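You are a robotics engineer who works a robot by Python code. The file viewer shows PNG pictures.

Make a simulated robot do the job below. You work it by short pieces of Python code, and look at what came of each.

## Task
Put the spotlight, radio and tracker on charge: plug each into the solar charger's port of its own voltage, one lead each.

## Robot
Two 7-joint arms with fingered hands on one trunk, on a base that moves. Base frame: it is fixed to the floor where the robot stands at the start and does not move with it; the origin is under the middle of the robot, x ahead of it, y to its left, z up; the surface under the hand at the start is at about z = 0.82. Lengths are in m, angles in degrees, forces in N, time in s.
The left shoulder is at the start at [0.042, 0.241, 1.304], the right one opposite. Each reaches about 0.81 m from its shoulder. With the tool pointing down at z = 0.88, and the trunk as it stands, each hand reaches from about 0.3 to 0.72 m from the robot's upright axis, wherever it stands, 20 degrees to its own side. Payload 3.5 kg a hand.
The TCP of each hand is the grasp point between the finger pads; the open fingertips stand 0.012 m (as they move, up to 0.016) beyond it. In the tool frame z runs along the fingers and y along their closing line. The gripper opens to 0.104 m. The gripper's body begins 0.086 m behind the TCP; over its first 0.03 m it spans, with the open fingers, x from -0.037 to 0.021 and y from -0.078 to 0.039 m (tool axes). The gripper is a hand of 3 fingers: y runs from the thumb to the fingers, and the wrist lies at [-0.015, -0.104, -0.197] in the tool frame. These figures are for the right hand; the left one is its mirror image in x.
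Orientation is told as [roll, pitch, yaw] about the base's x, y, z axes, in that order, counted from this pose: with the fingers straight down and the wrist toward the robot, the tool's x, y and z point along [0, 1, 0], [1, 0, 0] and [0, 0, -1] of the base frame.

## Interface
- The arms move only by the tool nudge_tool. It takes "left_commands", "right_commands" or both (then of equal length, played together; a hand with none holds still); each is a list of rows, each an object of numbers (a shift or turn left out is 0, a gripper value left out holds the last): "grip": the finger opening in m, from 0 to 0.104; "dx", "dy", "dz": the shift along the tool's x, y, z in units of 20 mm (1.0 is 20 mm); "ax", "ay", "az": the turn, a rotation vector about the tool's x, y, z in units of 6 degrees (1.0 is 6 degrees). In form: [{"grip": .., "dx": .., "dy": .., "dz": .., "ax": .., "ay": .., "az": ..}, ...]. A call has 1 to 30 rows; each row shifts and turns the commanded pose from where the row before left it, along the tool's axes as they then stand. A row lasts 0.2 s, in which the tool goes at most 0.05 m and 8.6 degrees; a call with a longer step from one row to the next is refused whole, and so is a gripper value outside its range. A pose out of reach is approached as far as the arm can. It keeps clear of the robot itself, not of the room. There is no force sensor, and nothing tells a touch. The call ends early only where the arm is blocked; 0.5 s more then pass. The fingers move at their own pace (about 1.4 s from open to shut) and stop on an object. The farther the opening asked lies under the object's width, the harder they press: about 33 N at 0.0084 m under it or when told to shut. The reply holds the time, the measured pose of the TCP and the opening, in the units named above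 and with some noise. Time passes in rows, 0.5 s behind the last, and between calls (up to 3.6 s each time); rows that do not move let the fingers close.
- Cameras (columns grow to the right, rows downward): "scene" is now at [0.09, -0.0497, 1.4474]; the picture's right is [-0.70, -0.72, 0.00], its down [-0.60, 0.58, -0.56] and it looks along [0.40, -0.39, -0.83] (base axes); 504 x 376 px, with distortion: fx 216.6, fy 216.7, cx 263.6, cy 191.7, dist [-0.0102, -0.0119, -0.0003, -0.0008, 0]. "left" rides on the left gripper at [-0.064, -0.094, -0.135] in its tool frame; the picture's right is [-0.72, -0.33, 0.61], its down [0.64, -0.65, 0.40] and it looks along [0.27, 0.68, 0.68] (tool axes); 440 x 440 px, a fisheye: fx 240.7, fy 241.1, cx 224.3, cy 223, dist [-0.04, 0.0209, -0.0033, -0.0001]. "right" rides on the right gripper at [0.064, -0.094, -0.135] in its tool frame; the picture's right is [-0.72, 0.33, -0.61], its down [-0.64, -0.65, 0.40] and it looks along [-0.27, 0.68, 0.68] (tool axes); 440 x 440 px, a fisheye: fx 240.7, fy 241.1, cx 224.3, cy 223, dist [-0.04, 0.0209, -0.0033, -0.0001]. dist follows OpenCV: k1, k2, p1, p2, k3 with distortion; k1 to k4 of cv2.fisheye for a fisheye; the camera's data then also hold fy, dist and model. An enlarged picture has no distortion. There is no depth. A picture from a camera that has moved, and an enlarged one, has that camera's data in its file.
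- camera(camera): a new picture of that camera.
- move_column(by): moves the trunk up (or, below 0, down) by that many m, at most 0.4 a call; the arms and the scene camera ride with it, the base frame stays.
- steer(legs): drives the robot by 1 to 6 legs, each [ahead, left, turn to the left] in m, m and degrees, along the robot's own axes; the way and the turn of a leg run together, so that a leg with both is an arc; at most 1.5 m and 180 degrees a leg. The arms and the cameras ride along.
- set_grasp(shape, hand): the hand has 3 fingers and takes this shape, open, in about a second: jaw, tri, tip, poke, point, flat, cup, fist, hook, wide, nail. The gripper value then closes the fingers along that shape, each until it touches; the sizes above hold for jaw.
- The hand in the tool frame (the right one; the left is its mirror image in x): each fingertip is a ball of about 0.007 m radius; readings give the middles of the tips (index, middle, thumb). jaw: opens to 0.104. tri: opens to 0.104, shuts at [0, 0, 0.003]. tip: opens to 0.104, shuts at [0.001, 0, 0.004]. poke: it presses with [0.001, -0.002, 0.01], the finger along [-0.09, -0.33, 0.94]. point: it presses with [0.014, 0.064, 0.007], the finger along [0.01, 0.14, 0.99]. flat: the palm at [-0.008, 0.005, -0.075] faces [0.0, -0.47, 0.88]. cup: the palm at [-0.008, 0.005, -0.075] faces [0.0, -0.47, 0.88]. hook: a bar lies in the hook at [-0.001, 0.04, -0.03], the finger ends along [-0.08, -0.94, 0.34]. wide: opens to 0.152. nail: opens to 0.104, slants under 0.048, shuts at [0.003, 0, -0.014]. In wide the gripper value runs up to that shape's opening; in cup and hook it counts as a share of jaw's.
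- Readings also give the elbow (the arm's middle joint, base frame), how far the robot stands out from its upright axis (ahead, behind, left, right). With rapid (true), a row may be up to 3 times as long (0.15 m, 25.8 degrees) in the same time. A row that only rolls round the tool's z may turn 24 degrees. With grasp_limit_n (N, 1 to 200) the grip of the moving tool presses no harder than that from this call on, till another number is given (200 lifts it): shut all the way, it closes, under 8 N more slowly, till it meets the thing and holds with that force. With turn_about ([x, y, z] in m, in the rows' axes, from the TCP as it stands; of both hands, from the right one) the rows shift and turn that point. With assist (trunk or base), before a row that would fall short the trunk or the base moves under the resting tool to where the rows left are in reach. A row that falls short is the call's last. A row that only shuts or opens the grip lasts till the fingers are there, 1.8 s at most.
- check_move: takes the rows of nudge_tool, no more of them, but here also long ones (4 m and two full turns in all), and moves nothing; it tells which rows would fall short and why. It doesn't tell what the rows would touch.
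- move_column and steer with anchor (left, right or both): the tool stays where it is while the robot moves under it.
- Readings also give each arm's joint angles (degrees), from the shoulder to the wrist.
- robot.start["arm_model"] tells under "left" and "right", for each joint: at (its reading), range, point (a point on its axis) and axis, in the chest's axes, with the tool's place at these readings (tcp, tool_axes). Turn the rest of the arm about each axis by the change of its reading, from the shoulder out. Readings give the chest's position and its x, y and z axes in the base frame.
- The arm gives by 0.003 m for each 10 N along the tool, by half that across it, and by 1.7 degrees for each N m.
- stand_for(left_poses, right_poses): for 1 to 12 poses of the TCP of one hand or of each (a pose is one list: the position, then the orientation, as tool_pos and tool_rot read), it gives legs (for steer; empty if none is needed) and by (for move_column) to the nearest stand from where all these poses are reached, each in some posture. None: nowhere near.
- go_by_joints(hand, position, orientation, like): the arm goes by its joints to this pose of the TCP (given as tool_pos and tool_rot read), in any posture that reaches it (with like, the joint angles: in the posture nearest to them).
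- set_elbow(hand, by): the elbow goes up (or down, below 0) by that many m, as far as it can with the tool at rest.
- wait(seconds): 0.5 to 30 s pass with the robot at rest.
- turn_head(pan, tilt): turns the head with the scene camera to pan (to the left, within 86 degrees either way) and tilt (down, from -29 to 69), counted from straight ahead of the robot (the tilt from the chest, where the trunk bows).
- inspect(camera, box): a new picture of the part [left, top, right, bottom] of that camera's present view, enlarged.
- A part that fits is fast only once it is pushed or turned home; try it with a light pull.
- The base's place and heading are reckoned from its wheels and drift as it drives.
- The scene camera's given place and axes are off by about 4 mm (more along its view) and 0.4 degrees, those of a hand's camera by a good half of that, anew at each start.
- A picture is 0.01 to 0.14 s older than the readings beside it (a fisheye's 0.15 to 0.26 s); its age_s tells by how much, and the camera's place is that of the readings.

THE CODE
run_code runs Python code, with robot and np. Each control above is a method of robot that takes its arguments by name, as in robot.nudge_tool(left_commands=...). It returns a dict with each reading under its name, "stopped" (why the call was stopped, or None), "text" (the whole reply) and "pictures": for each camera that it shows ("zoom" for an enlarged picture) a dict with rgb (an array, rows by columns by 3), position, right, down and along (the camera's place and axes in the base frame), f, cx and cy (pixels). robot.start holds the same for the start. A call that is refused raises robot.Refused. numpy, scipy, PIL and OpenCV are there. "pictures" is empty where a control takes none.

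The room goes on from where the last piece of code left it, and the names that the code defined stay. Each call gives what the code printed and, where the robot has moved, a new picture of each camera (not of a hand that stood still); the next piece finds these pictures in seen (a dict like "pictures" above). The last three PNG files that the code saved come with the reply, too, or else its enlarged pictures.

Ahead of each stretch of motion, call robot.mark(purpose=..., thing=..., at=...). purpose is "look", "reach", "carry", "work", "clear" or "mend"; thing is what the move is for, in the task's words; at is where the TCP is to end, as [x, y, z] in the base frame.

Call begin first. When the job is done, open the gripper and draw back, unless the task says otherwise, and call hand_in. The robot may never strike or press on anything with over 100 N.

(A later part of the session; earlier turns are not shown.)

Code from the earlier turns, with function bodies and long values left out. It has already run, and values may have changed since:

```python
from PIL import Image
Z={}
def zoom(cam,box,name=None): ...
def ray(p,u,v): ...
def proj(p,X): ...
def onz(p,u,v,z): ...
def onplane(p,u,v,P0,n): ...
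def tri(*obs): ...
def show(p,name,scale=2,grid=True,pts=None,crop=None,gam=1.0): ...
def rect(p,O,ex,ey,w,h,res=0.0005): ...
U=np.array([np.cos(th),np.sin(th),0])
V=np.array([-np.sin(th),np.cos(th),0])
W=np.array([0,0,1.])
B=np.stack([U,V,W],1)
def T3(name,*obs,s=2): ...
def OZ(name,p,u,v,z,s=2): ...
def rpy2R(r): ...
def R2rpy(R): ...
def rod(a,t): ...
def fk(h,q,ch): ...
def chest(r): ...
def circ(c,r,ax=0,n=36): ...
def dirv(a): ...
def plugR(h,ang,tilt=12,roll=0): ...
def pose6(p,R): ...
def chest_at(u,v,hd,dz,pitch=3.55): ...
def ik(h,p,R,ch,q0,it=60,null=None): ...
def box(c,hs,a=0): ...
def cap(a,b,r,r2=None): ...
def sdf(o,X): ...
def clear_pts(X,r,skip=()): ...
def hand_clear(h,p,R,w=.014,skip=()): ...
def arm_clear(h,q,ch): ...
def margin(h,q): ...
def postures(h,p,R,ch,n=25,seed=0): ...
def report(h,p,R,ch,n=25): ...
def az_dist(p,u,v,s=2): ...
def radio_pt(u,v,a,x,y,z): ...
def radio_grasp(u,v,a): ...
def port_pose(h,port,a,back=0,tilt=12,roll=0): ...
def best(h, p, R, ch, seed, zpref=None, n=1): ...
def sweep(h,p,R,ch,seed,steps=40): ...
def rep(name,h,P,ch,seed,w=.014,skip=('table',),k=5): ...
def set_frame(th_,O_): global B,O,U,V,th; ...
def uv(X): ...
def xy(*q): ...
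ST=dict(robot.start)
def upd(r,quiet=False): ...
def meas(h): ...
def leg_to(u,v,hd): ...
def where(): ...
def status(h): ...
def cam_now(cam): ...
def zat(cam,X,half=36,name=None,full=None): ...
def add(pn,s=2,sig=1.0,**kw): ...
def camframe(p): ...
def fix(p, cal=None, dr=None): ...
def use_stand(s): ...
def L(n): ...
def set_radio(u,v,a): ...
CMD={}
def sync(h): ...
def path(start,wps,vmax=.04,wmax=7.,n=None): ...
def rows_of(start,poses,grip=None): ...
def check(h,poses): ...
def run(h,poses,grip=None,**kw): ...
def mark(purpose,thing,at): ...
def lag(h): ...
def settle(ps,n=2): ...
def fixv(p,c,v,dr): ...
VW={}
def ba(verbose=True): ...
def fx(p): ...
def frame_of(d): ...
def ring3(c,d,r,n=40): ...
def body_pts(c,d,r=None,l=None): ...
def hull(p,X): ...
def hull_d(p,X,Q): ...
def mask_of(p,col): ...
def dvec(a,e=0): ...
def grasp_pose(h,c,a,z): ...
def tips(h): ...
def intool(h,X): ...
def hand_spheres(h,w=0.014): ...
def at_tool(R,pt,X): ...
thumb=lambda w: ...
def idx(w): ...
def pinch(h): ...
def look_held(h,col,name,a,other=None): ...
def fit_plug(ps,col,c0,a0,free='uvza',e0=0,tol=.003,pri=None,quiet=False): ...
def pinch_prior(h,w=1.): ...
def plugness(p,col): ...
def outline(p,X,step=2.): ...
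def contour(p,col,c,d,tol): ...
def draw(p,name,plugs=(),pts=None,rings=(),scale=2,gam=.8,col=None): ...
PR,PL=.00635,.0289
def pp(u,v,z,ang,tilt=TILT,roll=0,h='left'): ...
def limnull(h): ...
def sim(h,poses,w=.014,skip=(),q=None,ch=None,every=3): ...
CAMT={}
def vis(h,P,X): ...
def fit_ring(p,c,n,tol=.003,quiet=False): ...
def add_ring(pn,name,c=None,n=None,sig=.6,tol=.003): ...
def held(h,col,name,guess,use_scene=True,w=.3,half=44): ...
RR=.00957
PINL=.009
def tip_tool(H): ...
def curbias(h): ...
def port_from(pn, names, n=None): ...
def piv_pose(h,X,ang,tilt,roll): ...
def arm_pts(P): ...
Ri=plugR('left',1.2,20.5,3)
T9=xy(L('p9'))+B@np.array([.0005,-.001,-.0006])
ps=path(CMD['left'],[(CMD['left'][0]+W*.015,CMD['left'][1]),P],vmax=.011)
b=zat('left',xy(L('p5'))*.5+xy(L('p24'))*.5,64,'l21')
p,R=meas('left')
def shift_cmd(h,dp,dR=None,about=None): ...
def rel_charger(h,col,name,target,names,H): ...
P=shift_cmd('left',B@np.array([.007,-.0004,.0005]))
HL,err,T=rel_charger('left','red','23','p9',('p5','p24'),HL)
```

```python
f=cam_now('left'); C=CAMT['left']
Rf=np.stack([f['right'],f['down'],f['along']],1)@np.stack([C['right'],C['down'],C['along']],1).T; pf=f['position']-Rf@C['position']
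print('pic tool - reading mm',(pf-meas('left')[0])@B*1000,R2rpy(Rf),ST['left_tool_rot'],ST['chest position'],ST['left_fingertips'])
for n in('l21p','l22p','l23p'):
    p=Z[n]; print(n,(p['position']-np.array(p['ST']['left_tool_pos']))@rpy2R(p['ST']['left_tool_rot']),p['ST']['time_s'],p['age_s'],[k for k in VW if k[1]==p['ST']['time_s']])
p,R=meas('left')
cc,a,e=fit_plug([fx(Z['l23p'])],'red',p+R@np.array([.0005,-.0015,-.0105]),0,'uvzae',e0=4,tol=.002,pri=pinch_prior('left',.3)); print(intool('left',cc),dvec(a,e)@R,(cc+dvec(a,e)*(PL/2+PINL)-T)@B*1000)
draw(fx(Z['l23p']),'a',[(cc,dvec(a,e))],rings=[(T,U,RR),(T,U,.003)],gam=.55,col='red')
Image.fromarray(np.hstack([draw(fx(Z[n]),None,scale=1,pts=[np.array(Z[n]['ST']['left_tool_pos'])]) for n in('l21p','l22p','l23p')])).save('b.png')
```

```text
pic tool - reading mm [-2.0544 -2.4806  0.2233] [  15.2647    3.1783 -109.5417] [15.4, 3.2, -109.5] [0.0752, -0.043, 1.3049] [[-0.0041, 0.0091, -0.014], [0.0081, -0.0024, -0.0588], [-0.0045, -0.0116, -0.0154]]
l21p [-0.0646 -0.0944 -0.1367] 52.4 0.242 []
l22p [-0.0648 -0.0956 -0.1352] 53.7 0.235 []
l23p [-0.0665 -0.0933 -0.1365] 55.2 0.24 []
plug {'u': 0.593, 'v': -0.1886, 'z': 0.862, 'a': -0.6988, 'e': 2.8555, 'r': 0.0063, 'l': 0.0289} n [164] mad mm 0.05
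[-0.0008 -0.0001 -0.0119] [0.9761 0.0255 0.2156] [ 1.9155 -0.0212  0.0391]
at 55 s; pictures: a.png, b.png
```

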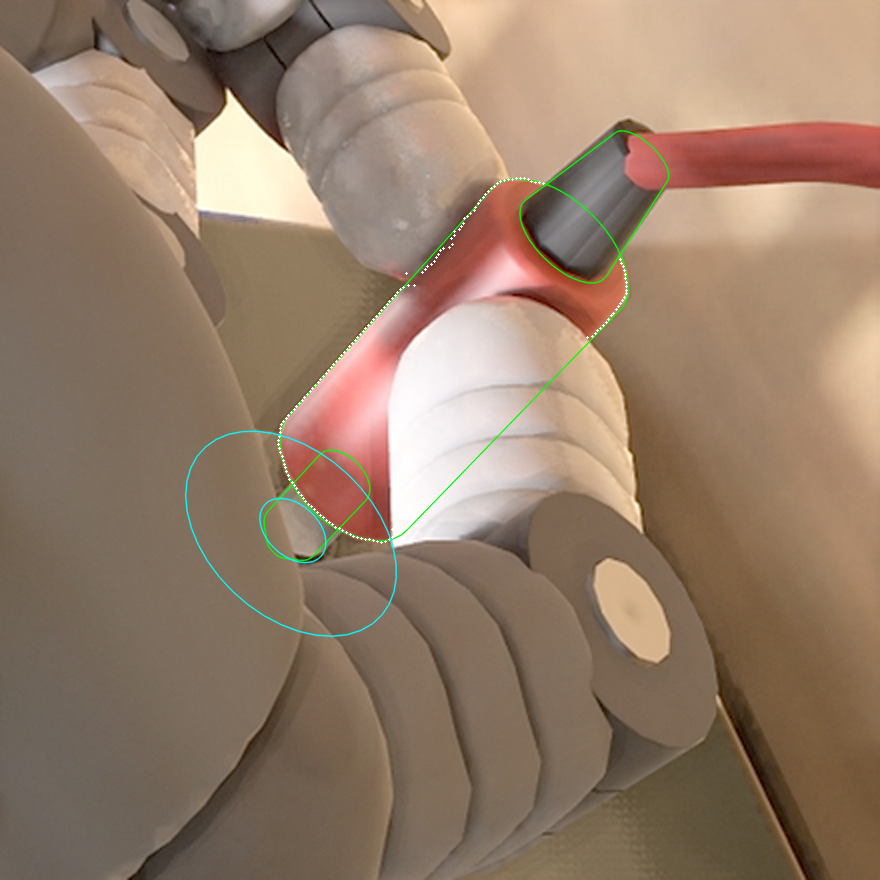

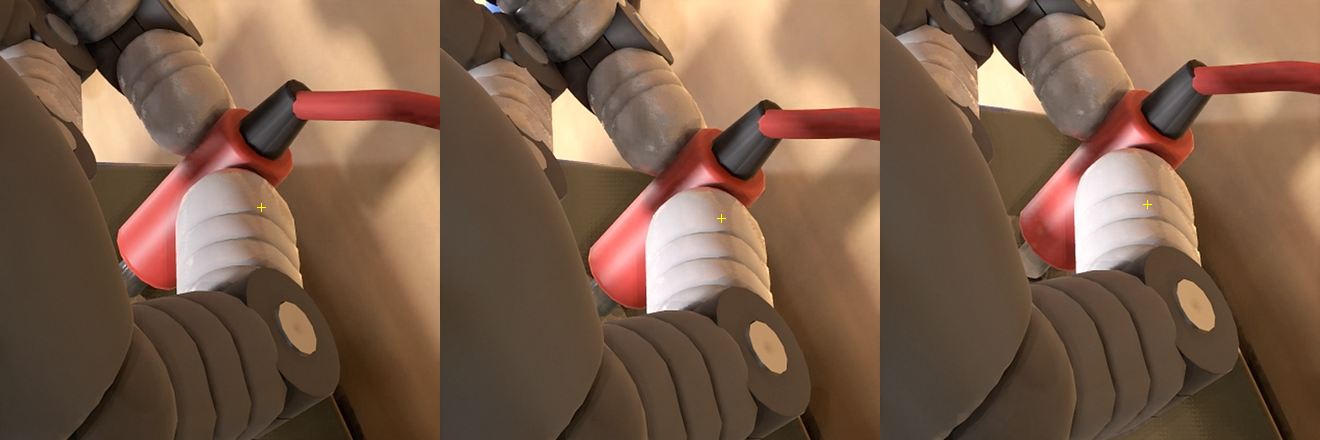

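```python
def tool_of(h,f):
    C=CAMT[h]; Rf=np.stack([f['right'],f['down'],f['along']],1)@np.stack([C['right'],C['down'],C['along']],1).T; return f['position']-Rf@C['position'],Rf
def held(h,col,name,guess,use_scene=False,w=.3,half=44):
    f=cam_now(h); p,R=tool_of(h,f); ST[h+'_tool_pos']=list(p); ST[h+'_tool_rot']=list(R2rpy(R))
    c=p+R@guess[0]; d=R@guess[1]; a=np.degrees(np.arctan2(d@V,d@U)); e=np.degrees(np.arcsin(d[2]))
    b=zat(h,p+R@np.array([.006*(1 if h=='left' else -1),-.0015,-.009]),half,h[0]+name+'p',f); s_=zat('scene',c+W*.005,32,'s'+name+'p'); best=None
    for dx in (0,-.0025,.0025):
        c1_,a1_,e1_=fit_plug([fx(b)],col,c+d*dx,a,'uvzae',e0=e,tol=.002,pri=pinch_prior(h,w),quiet=True); Q,s=contour(fx(b),col,c1_,dvec(a1_,e1_),.0007)
        n=(np.abs(hull_d(fx(b),body_pts(c1_,dvec(a1_,e1_)),Q)+.25)/s<.00012).sum()
        if best is None or n>best[0]: best=(n,c1_,a1_,e1_)
    n,c1_,a1_,e1_=best
    if use_scene: c1_,a1_,e1_=fit_plug([fx(b),fx(s_)],col,c1_,a1_,'uvzae',e0=e1_,tol=.002,pri=pinch_prior(h,w))
    d=dvec(a1_,e1_); print('held: inliers',n,'uvz',uv(c1_),'head %.1f pitch %.1f'%(a1_,e1_),'in tool',intool(h,c1_),d@R)
    draw(fx(b),'a',[(c1_,d)],gam=.7,col=col); draw(fx(s_),'b',[(c1_,d)],gam=.7)
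    return intool(h,c1_),d@R
HL=(np.array([.0015,-.0016,-.0098]),np.array([.976,.0255,.2156]))
P=shift_cmd('left',B@np.array([.005,0,.0005]))
r=run('left',settle(path(CMD['left'],[P],n=3),2)); print(ST['left_fingertips'])
HL,err,T=rel_charger('left','red','24','p9',('p5','p24'),HL)
```

```text
left uvz [ 0.5981 -0.188   0.8528] rot [15.2, 3.3, -109.7] w 0.0056 q [ 54.6  27.8 -75.3  73.8  50.1 -40.2 -12.6] elb [0.4795 0.1607 1.133 ] (0.0084, 'aerial', 7)
  lag uvz mm [-3.1 -0.1 -2.3] deg [ 0.2   0.3  -0.19]
[[-0.0041, 0.0091, -0.014], [0.0081, -0.0024, -0.0588], [-0.0045, -0.0116, -0.0154]]
scale 1.0157 1.0116 shift [array([-1.51, -0.23,  0.36]), array([-1.52, -0.3 ,  0.47])]
held: inliers 139 uvz [ 0.596  -0.1882  0.863 ] head 1.8 pitch 2.4 in tool [ 0.0012 -0.0022 -0.0097] [ 0.9745 -0.0203  0.2236]
tip-port uvz mm [ 4.57 -0.13 -0.23]
at 56 s; pictures: scene, b.png, a.png
```

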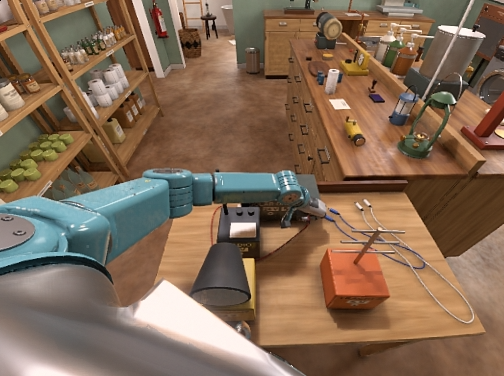

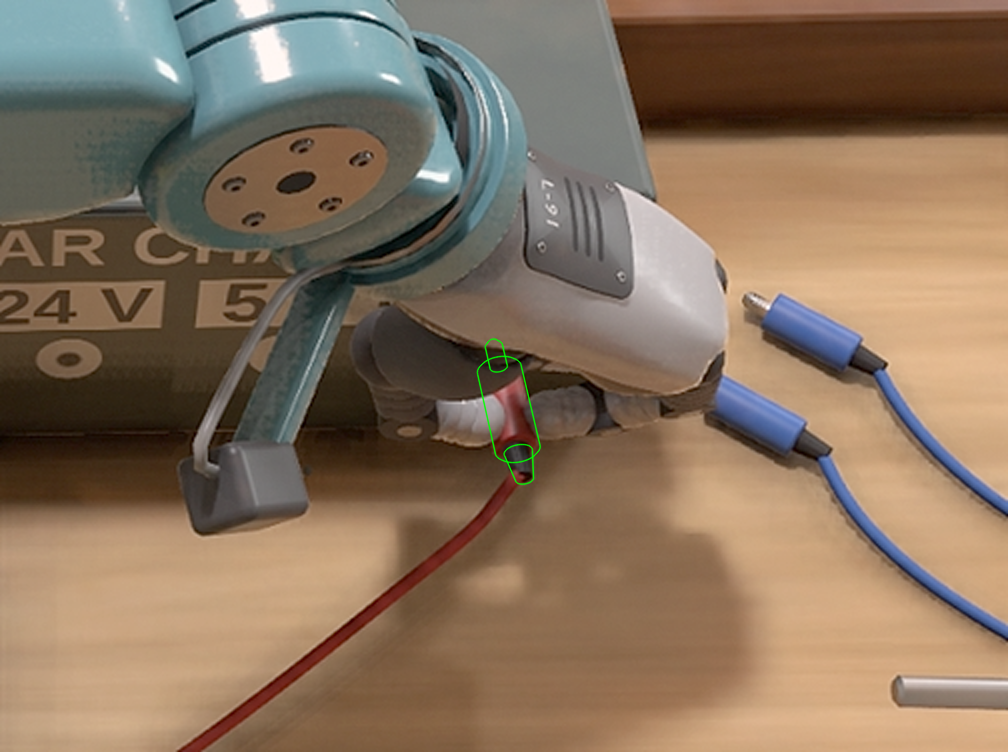

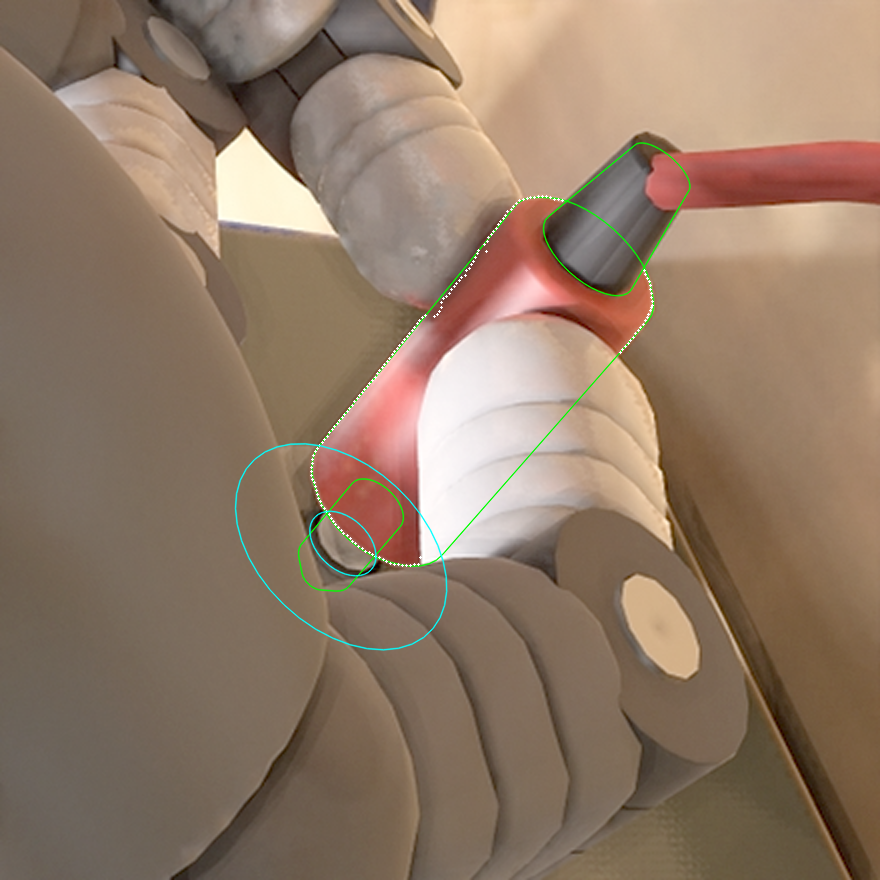

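```python
P=shift_cmd('left',B@np.array([.003,0,.0003]))
r=run('left',settle(path(CMD['left'],[P],n=2),2)); print(ST['left_fingertips'])
HL,err,T=rel_charger('left','red','25','p9',('p5','p24'),HL)
s_=zat('scene',xy(.54,.03,.95),40,'s25r'); draw(fx(s_),'b',pts=[xy(L(n)) for n in('wBL','wBR','wFL','wFR','kL','kR')])
```

```text
left uvz [ 0.6003 -0.1898  0.8503] rot [15.2, 3.1, -109.7] w 0.0056 q [ 54.7  27.6 -75.3  73.1  50.8 -40.  -13.3] elb [0.4792 0.1588 1.1336] (0.0082, 'aerial', 7)
  lag uvz mm [-3.9 -1.9 -5.1] deg [ 0.    0.29 -0.19]
[[-0.0045, 0.0083, -0.0141], [0.0081, -0.0024, -0.0588], [-0.0049, -0.0118, -0.0139]]
scale 1.0117 1.0082 shift [array([-1.07, -0.95,  0.27]), array([-1.08, -1.02,  0.27])]
held: inliers 132 uvz [ 0.597  -0.189   0.8625] head 1.9 pitch 3.5 in tool [ 0.0003 -0.0024 -0.0099] [ 0.9787 -0.0243  0.2035]
tip-port uvz mm [ 5.16 -0.19 -0.13]
at 57 s; pictures: scene, a.png, b.png
```

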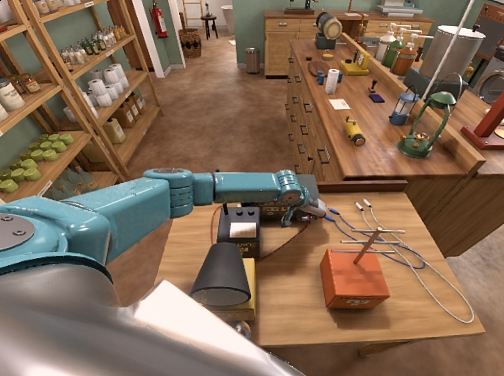

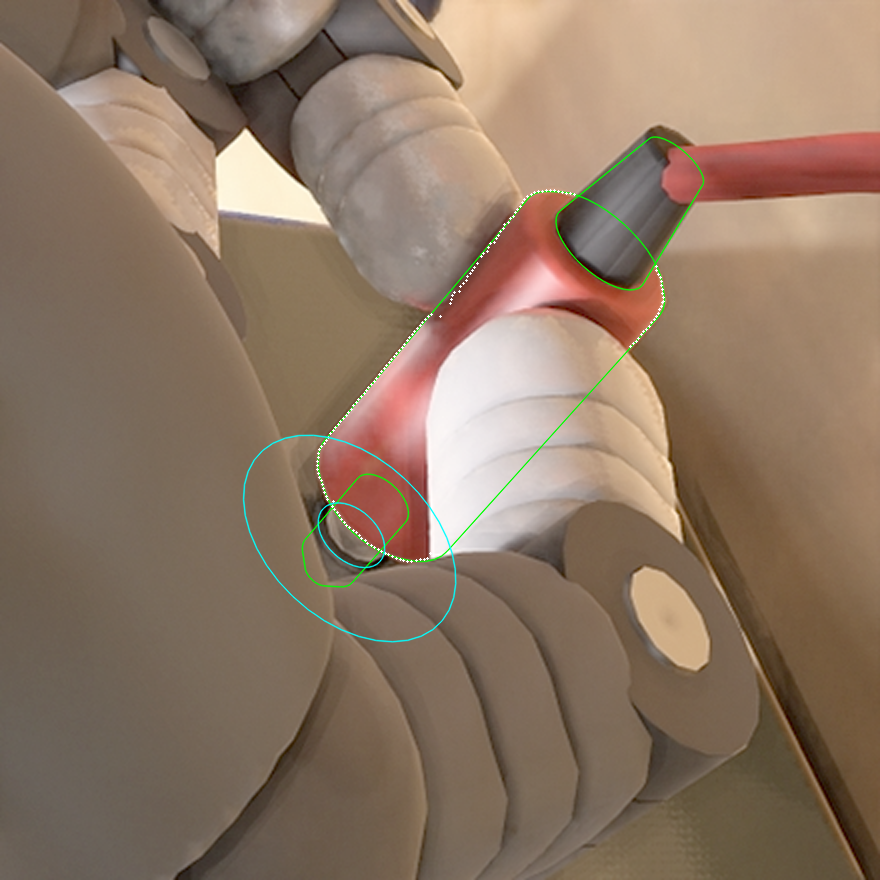

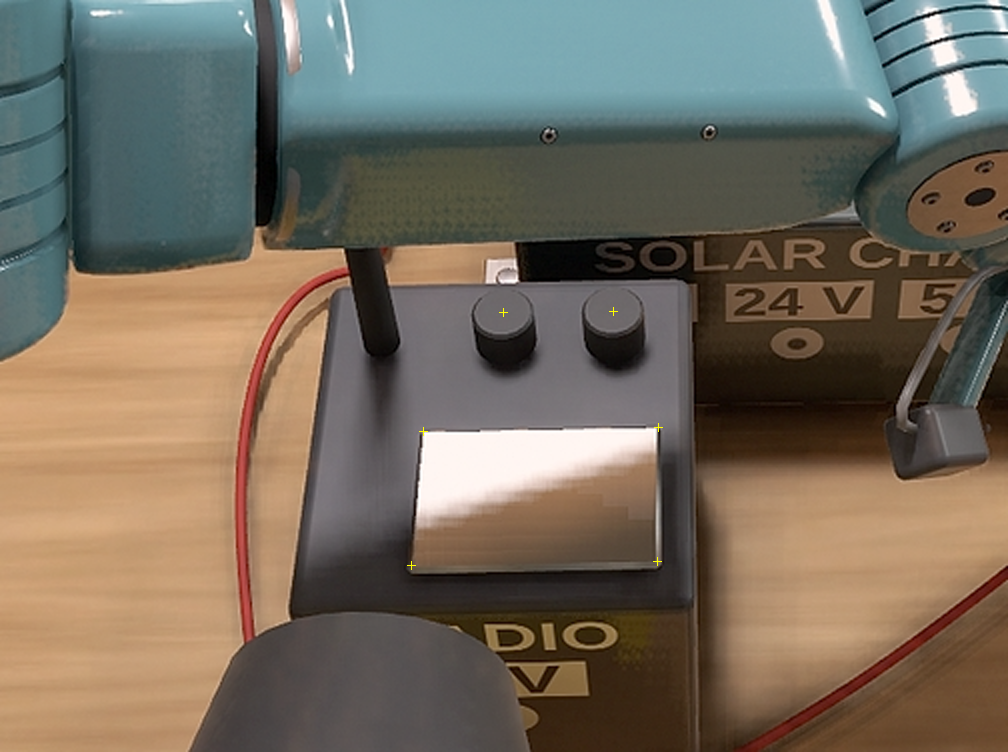

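```python
P=shift_cmd('left',np.zeros(3),rod(V,np.radians(3.5))@rod(W,np.radians(-2.3)),tip_tool(HL)-HL[1]*.003)
r=run('left',settle(path(CMD['left'],[P],n=3),2)); print(ST['left_fingertips'])
HL,err,T=rel_charger('left','red','26','p9',('p5','p24'),HL)
```

```text
left uvz [ 0.5995 -0.1888  0.8535] rot [11.9, 3.2, -112.3] w 0.0055 q [ 56.   27.5 -75.3  70.1  61.1 -40.  -22.3] elb [0.4828 0.1549 1.1399] (0.0005, 'aerial', 7)
  lag uvz mm [-4.  -1.7 -3. ] deg [ 0.2   0.08 -0.32]
[[-0.0044, 0.0096, -0.0142], [0.0081, -0.0024, -0.0588], [-0.0049, -0.0118, -0.0139]]
scale 1.005 1.0006 shift [array([-0.2 , -0.74,  0.34]), array([-0.2 , -0.82,  0.53])]
held: inliers 138 uvz [ 0.5983 -0.1879  0.8634] head -0.6 pitch 0.9 in tool [ 0.0004 -0.0022 -0.0096] [ 0.9813 -0.0231  0.1909]
tip-port uvz mm [ 5.57 -0.32 -0.37]
at 58 s; pictures: scene, left, b.png, a.png
```

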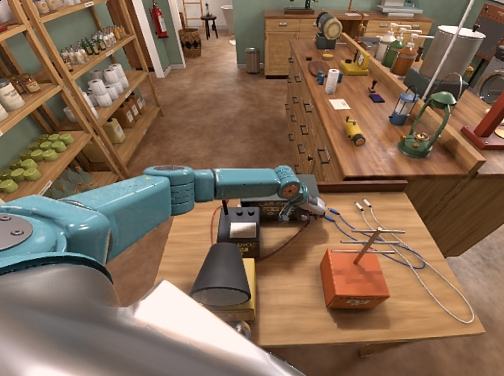

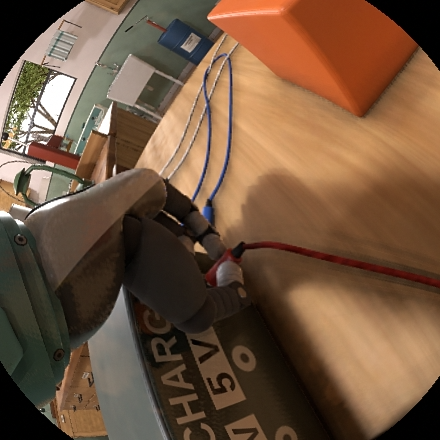

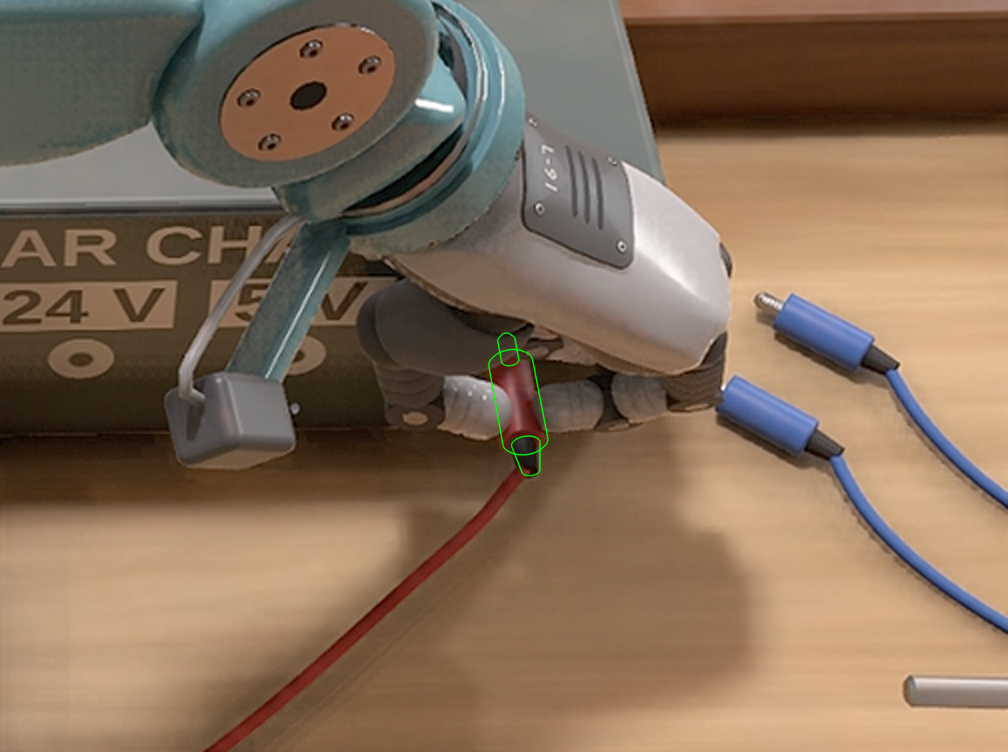

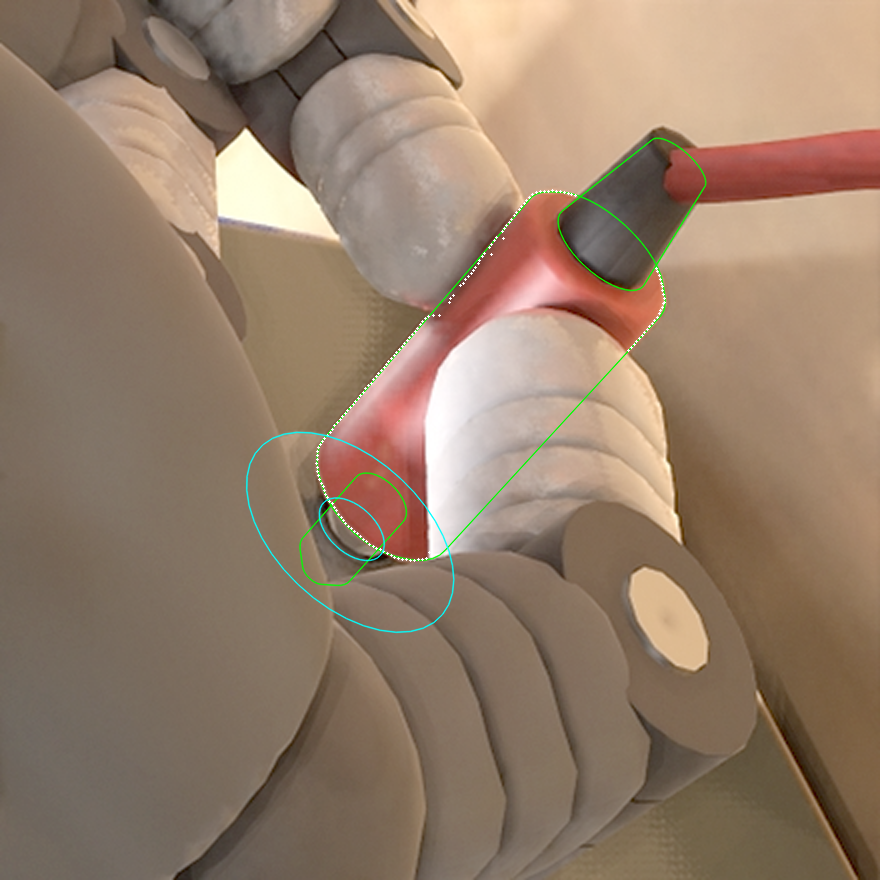

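```python
s_=zat('scene',xy(.54,.03,.95),40,'s26r'); draw(fx(s_),'c',pts=[xy(L(n)) for n in('wBL','wBR','wFL','wFR','kL','kR')])
P=shift_cmd('left',-U*.007)
r=run('left',settle(path(CMD['left'],[P],n=2),2)); print(ST['left_fingertips'])
HL,err,T=rel_charger('left','red','27','p9',('p5','p24'),HL); import shutil; shutil.copy('a.png','d.png')
P=shift_cmd('left',-U*.003)
r=run('left',settle(path(CMD['left'],[P],n=1),2)); print(ST['left_fingertips'])
HL,err,T=rel_charger('left','red','28','p9',('p5','p24'),HL)
Image.fromarray(np.hstack([np.array(Image.open(n+'.png'))[150:700,200:750] for n in 'da'])).save('a.png'); Image.open('c.png').save('c.png')
```

```text
left uvz [ 0.5978 -0.1859  0.8533] rot [11.9, 3.2, -112.0] w 0.0055 q [ 55.7  28.  -75.3  71.3  59.7 -40.2 -20.8] elb [0.4816 0.1608 1.1348] (0.0025, 'aerial', 7)
  lag uvz mm [ 1.4  1.3 -3.2] deg [ 0.2   0.08 -0.02]
[[-0.003, 0.0085, -0.0142], [0.0081, -0.0024, -0.0588], [-0.0019, -0.0114, -0.0149]]
scale 1.01 1.0065 shift [array([-0.82,  0.31,  0.04]), array([-0.82,  0.24,  0.16])]
held: inliers 138 uvz [ 0.5975 -0.185   0.8628] head -4.6 pitch 2.2 in tool [ 0.0014 -0.0019 -0.0091] [0.9848 0.0512 0.1657]
tip-port uvz mm [ 5.31 -0.14 -0.2 ]
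left uvz [ 0.5977 -0.1867  0.8538] rot [12.0, 3.2, -111.9] w 0.0046 q [ 55.6  28.2 -75.2  72.   59.  -40.3 -20. ] elb [0.485  0.1607 1.1388] (0.0026, 'aerial', 7)
  lag uvz mm [ 4.2  0.5 -2.7] deg [ 0.2  -0.02  0.08]
[[-0.003, 0.0085, -0.0142], [0.0081, -0.0024, -0.0588], [-0.0009, -0.0123, -0.0147]]
scale 1.0116 1.0068 shift [array([-0.9 ,  0.51, -0.45]), array([-0.9 ,  0.42, -0.42])]
held: inliers 131 uvz [ 0.5973 -0.1848  0.8624] head -4.9 pitch 2.0 in tool [ 0.0021 -0.0018 -0.0084] [0.9838 0.0579 0.1699]
tip-port uvz mm [ 5.18 -0.23 -0.13]
at 60 s; pictures: scene, left, b.png, a.png, c.png
```

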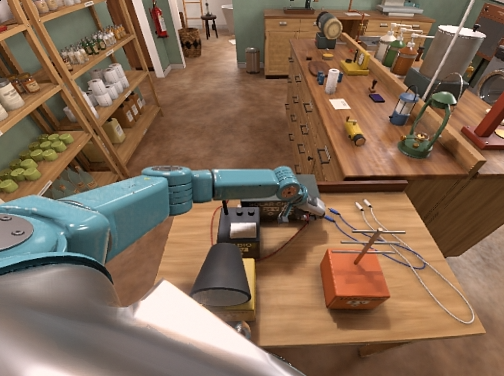

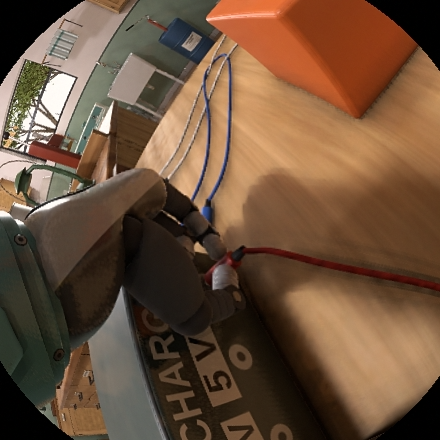

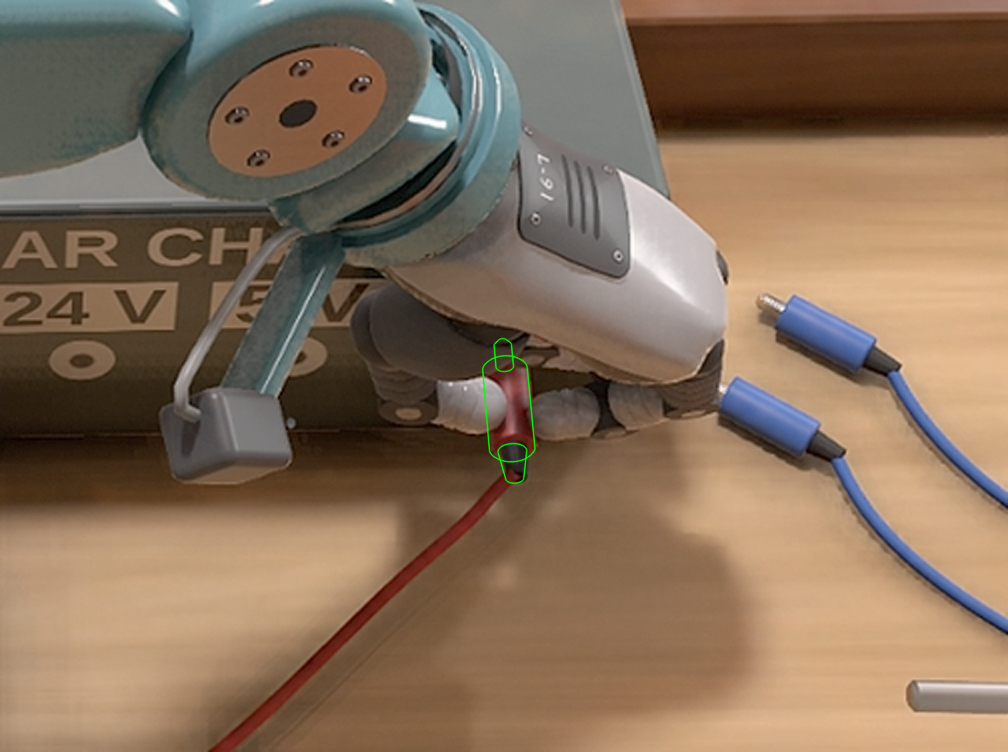

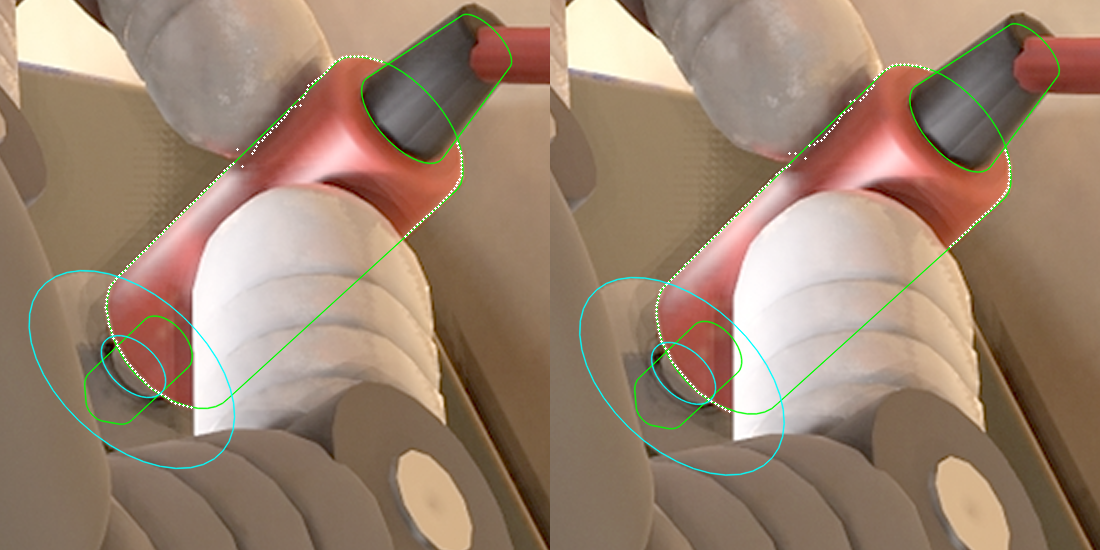

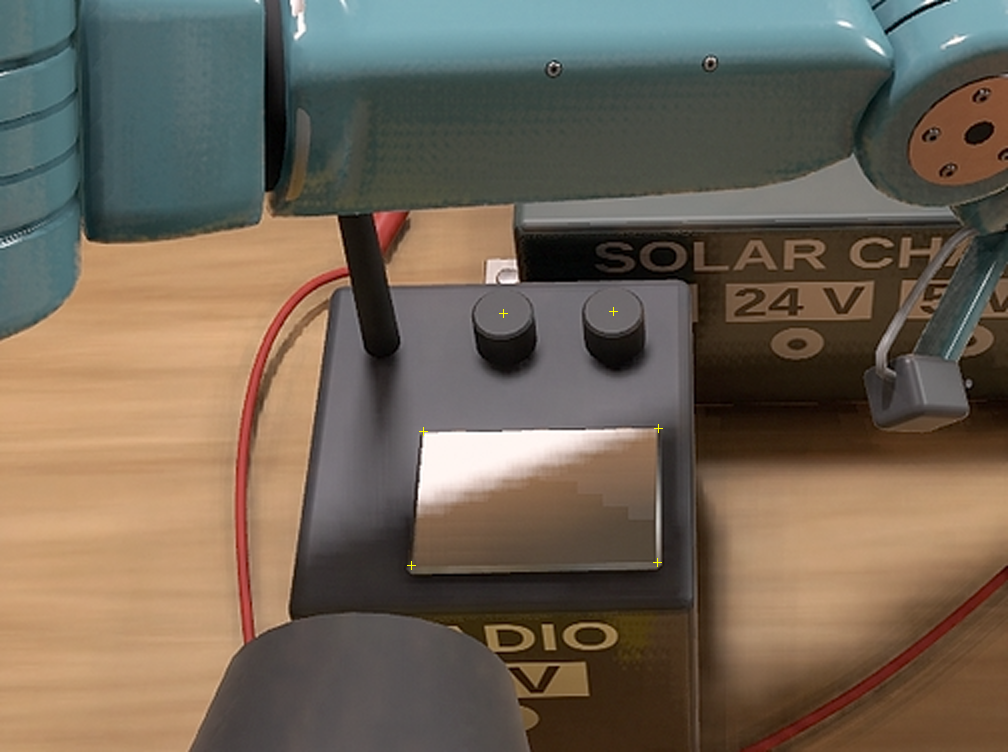

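```python
P=shift_cmd('left',U*.0125+W*.0003,rod(V,np.radians(-1.)),tip_tool(HL))
ps=path(CMD['left'],[P],n=5)
r=run('left',settle(ps,2),grip=[0.]+[None]*6,grasp_limit_n=33); print(ST['left_fingertips'])
HL,err,T=rel_charger('left','red','29','p9',('p5','p24'),(np.array([0,-.002,-.0096]),np.array([.98,-.02,.19])))
```

```text
left uvz [ 0.6056 -0.1886  0.8569] rot [12.8, 2.9, -112.1] w 0.0 q [ 56.2  27.5 -75.   70.   60.1 -39.8 -22. ] elb [0.4841 0.1563 1.1382] (0.0007, 'aerial', 7)
  lag uvz mm [-0.6 -1.4  0.5] deg [-0.13  0.19 -0.17]
[[-0.0048, 0.0036, -0.016], [0.0095, -0.0024, -0.0593], [-0.0021, -0.005, -0.0173]]
scale 1.0178 1.0136 shift [array([-1.52,  0.18,  0.05]), array([-1.52,  0.1 ,  0.02])]
held: inliers 12 uvz [ 0.5952 -0.1891  0.8678] head -6.9 pitch 60.2 in tool [-0.0067 -0.0008 -0.013 ] [ 0.6749  0.0035 -0.7379]
tip-port uvz mm [-8.05 -3.63 24.26]
at 62 s; pictures: scene, left, b.png, a.png
```

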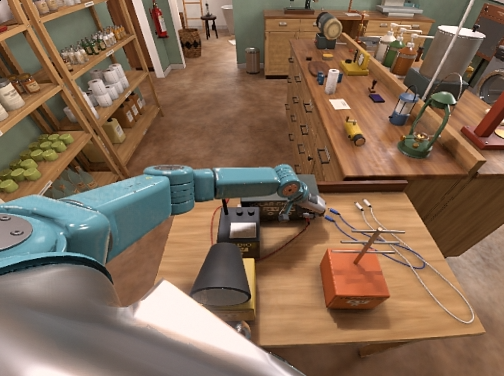

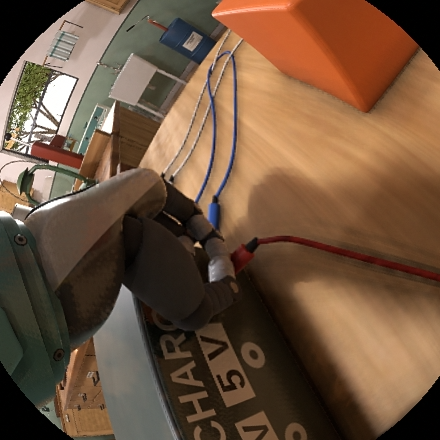

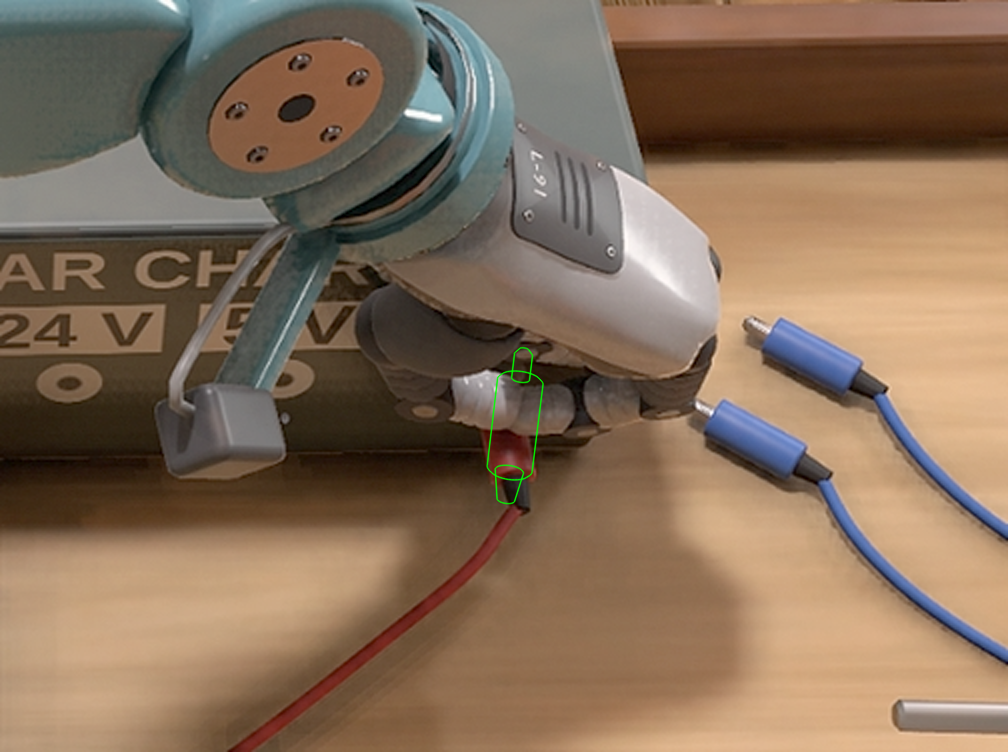

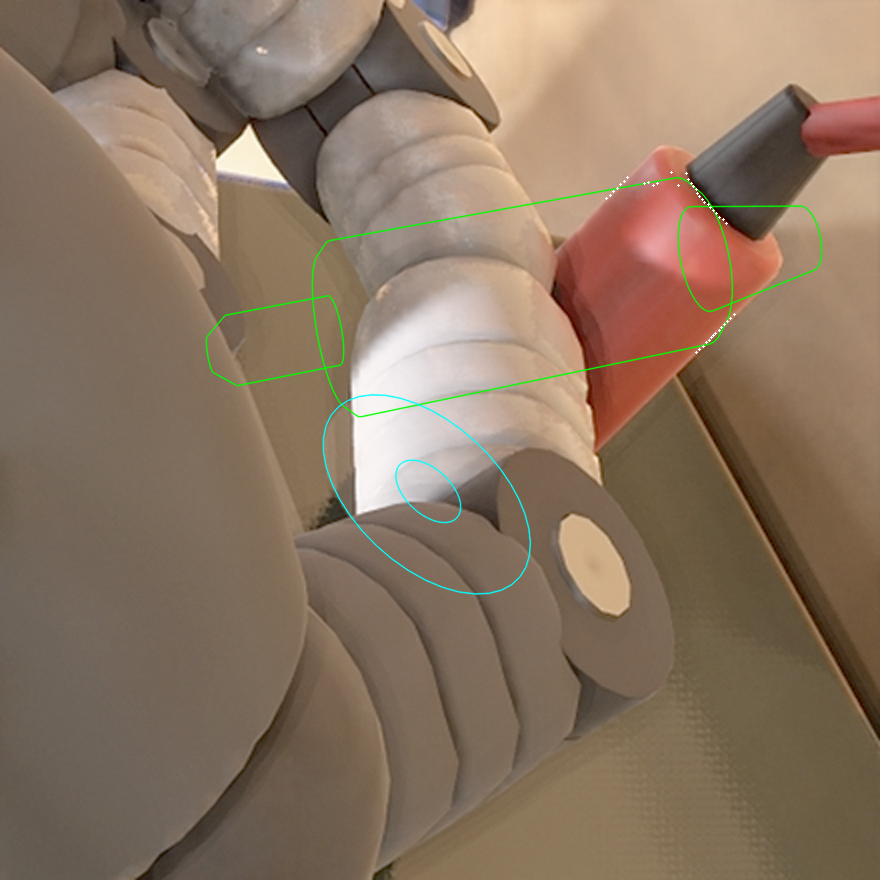

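```python
P=pp(.565,-.205,.905,0,12,14)
ps=path(CMD['left'],[(CMD['left'][0]+W*.008-U*.008,CMD['left'][1]),P],vmax=.02); sim('left',ps,.03,every=0)
mark('clear','radio lead in the 9 V port',P[0])
r=run('left',settle(ps,2),grip=.03,grasp_limit_n=12)
def seat(cams,col,port,n,name,half=37):
    # how deep a let-go plug sits: gap between its body and the face
    ps_=[zat(c,port-n*.015,half if c!='scene' else 32,c[0]+name) for c in cams]; a0=np.degrees(np.arctan2(n@V,n@U))
    out=[]
    for p in ps_:
        pri=lambda c,d:np.r_[((c+d*(PL/2+.003)-port)-n*((c+d*(PL/2+.003)-port)@n))*1000*1.0]
        c,a,e=fit_plug([fx(p)],col,port-n*(PL/2+.003),a0,'uvzae',tol=.003,pri=pri); d=dvec(a,e); print(p['cam'],'gap mm',round((port-(c+d*PL/2))@n*1000,2))
        out.append(draw(fx(p),None,[(c,d)],rings=[(port,n,RR)],gam=.6))
    for im,k in zip(out,'abc'): Image.fromarray(im).save(k+'.png')
seat(['left','scene'],'red',xy(L('p9')),U,'30')
```

```text
rows 5 worst hand (-0.0008, 'charger', 6, 0) arm (0.001, 'aerial', 7, 0) err 0.0 margin 45
left uvz [ 0.5713 -0.2018  0.8884] rot [11.7, 14.1, -110.4] w 0.0304 q [ 61.8  21.9 -77.2  74.   53.9 -58.   -9.3] elb [0.4838 0.12   1.1556] (0.0258, 'aerial', 8)
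  lag uvz mm [ 0.6  1.3 -2.5] deg [0.1  0.29 0.1 ]
plug {'u': 0.6019, 'v': -0.1889, 'z': 0.8585, 'a': 5.9582, 'e': 18.0228, 'r': 0.0063, 'l': 0.0289} n [69] mad mm 0.1
left gap mm 0.75
plug {'u': 0.6048, 'v': -0.1895, 'z': 0.8546, 'a': 9.5415, 'e': 31.8727, 'r': 0.0063, 'l': 0.0289} n [25] mad mm 0.11
scene gap mm -0.63
at 64 s; pictures: scene, left, a.png, b.png
```

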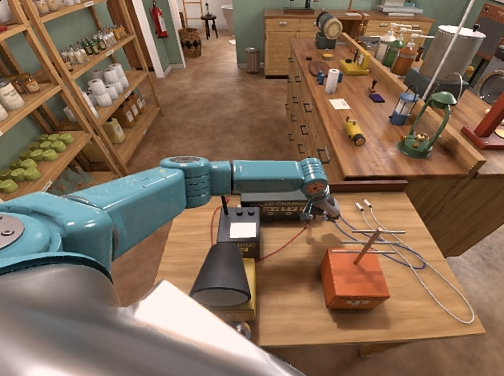

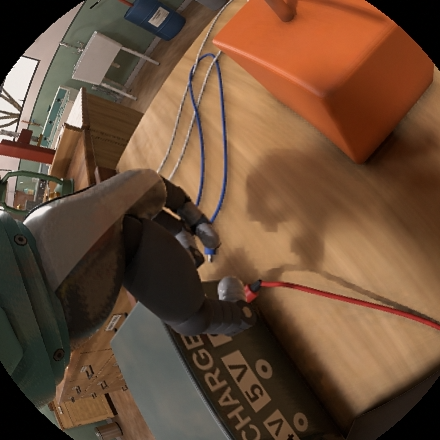

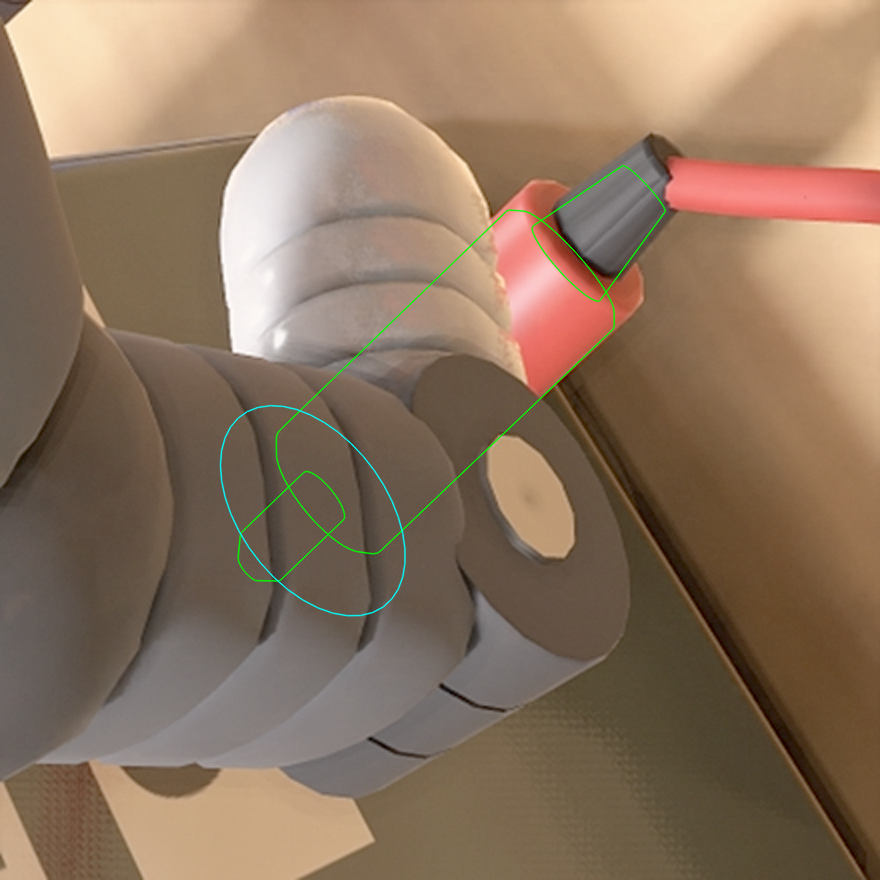

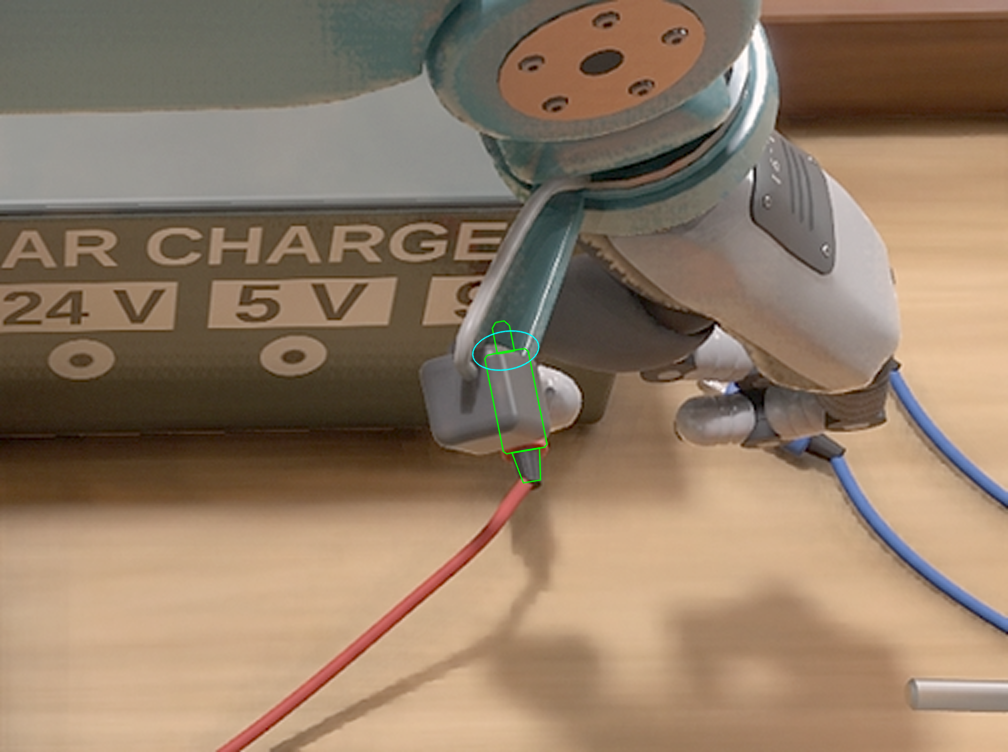

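```python
f=cam_now('left'); cs=[]
for k in ('p5','p24'):
    p=zat('left',xy(L(k)),37,'l30'+k,f); c,r_,x=fit_ring(p,xy(L(k)),U); cs.append(c); o=fx(p)['position']
sc=np.linalg.norm(cs[0]-cs[1])/np.linalg.norm(L('p5')-L('p24')); sh=o+(cs[0]-o)/sc-xy(L('p5')); print(sc,sh@B*1000)
c,r_,x=fit_ring(Z['s30'],xy(L('p5')),U); shs=c-xy(L('p5'))
ql=fx(Z['l30']); ql['position']=ql['position']-sh; qs_=fx(Z['s30']); qs_['position']=qs_['position']-shs
X,e=tri((ql,668/2,157/2),(qs_,531/2,483/2)); print('tail-port',(X-xy(L('p9')))@B*1000,e)
port=xy(L('p9'))
for g,e0 in ((.004,5),(.005,10),(.003,14)):
    d=dvec(4,e0); pri=lambda c,d:np.r_[((c+d*(PL/2+.004)-port)-U*((c+d*(PL/2+.004)-port)@U))*1000*1.0]
    c,a,e=fit_plug([ql,qs_],'red',port-d*(PL/2+g),4,'uvzae',e0=e0,tol=.002,pri=pri); d=dvec(a,e); print('gap',(port-(c+d*PL/2))@U*1000)
draw(ql,'a',[(c,d)],rings=[(port,U,RR)],gam=.6,col='red'); draw(qs_,'b',[(c,d)],rings=[(port,U,RR)],gam=.6);
```

```text
ring [ 0.6169 -0.1259  0.8621] r 9.72 mad 0.048 90
ring [ 0.6173 -0.0636  0.8621] r 9.66 mad 0.05 90
1.009108816474506 [-1.2473 -0.9761 -0.2706]
ring [ 0.6169 -0.125   0.863 ] r 9.62 mad 0.075 90
tail-port [-47.1536   0.695    2.4949] [0.0001 0.0001]
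plug {'u': 0.5972, 'v': -0.1875, 'z': 0.8615, 'a': 1.7732, 'e': 7.174, 'r': 0.0063, 'l': 0.0289} n [72, 24] mad mm 0.05
gap 4.747157447255674
plug {'u': 0.5972, 'v': -0.1874, 'z': 0.8616, 'a': 1.6369, 'e': 6.8265, 'r': 0.0063, 'l': 0.0289} n [72, 24] mad mm 0.04
gap 4.820287697923668
plug {'u': 0.5972, 'v': -0.1874, 'z': 0.8616, 'a': 1.6634, 'e': 6.8794, 'r': 0.0063, 'l': 0.0289} n [72, 24] mad mm 0.04
gap 4.80463787950808
at 64 s; pictures: a.png, b.png
```

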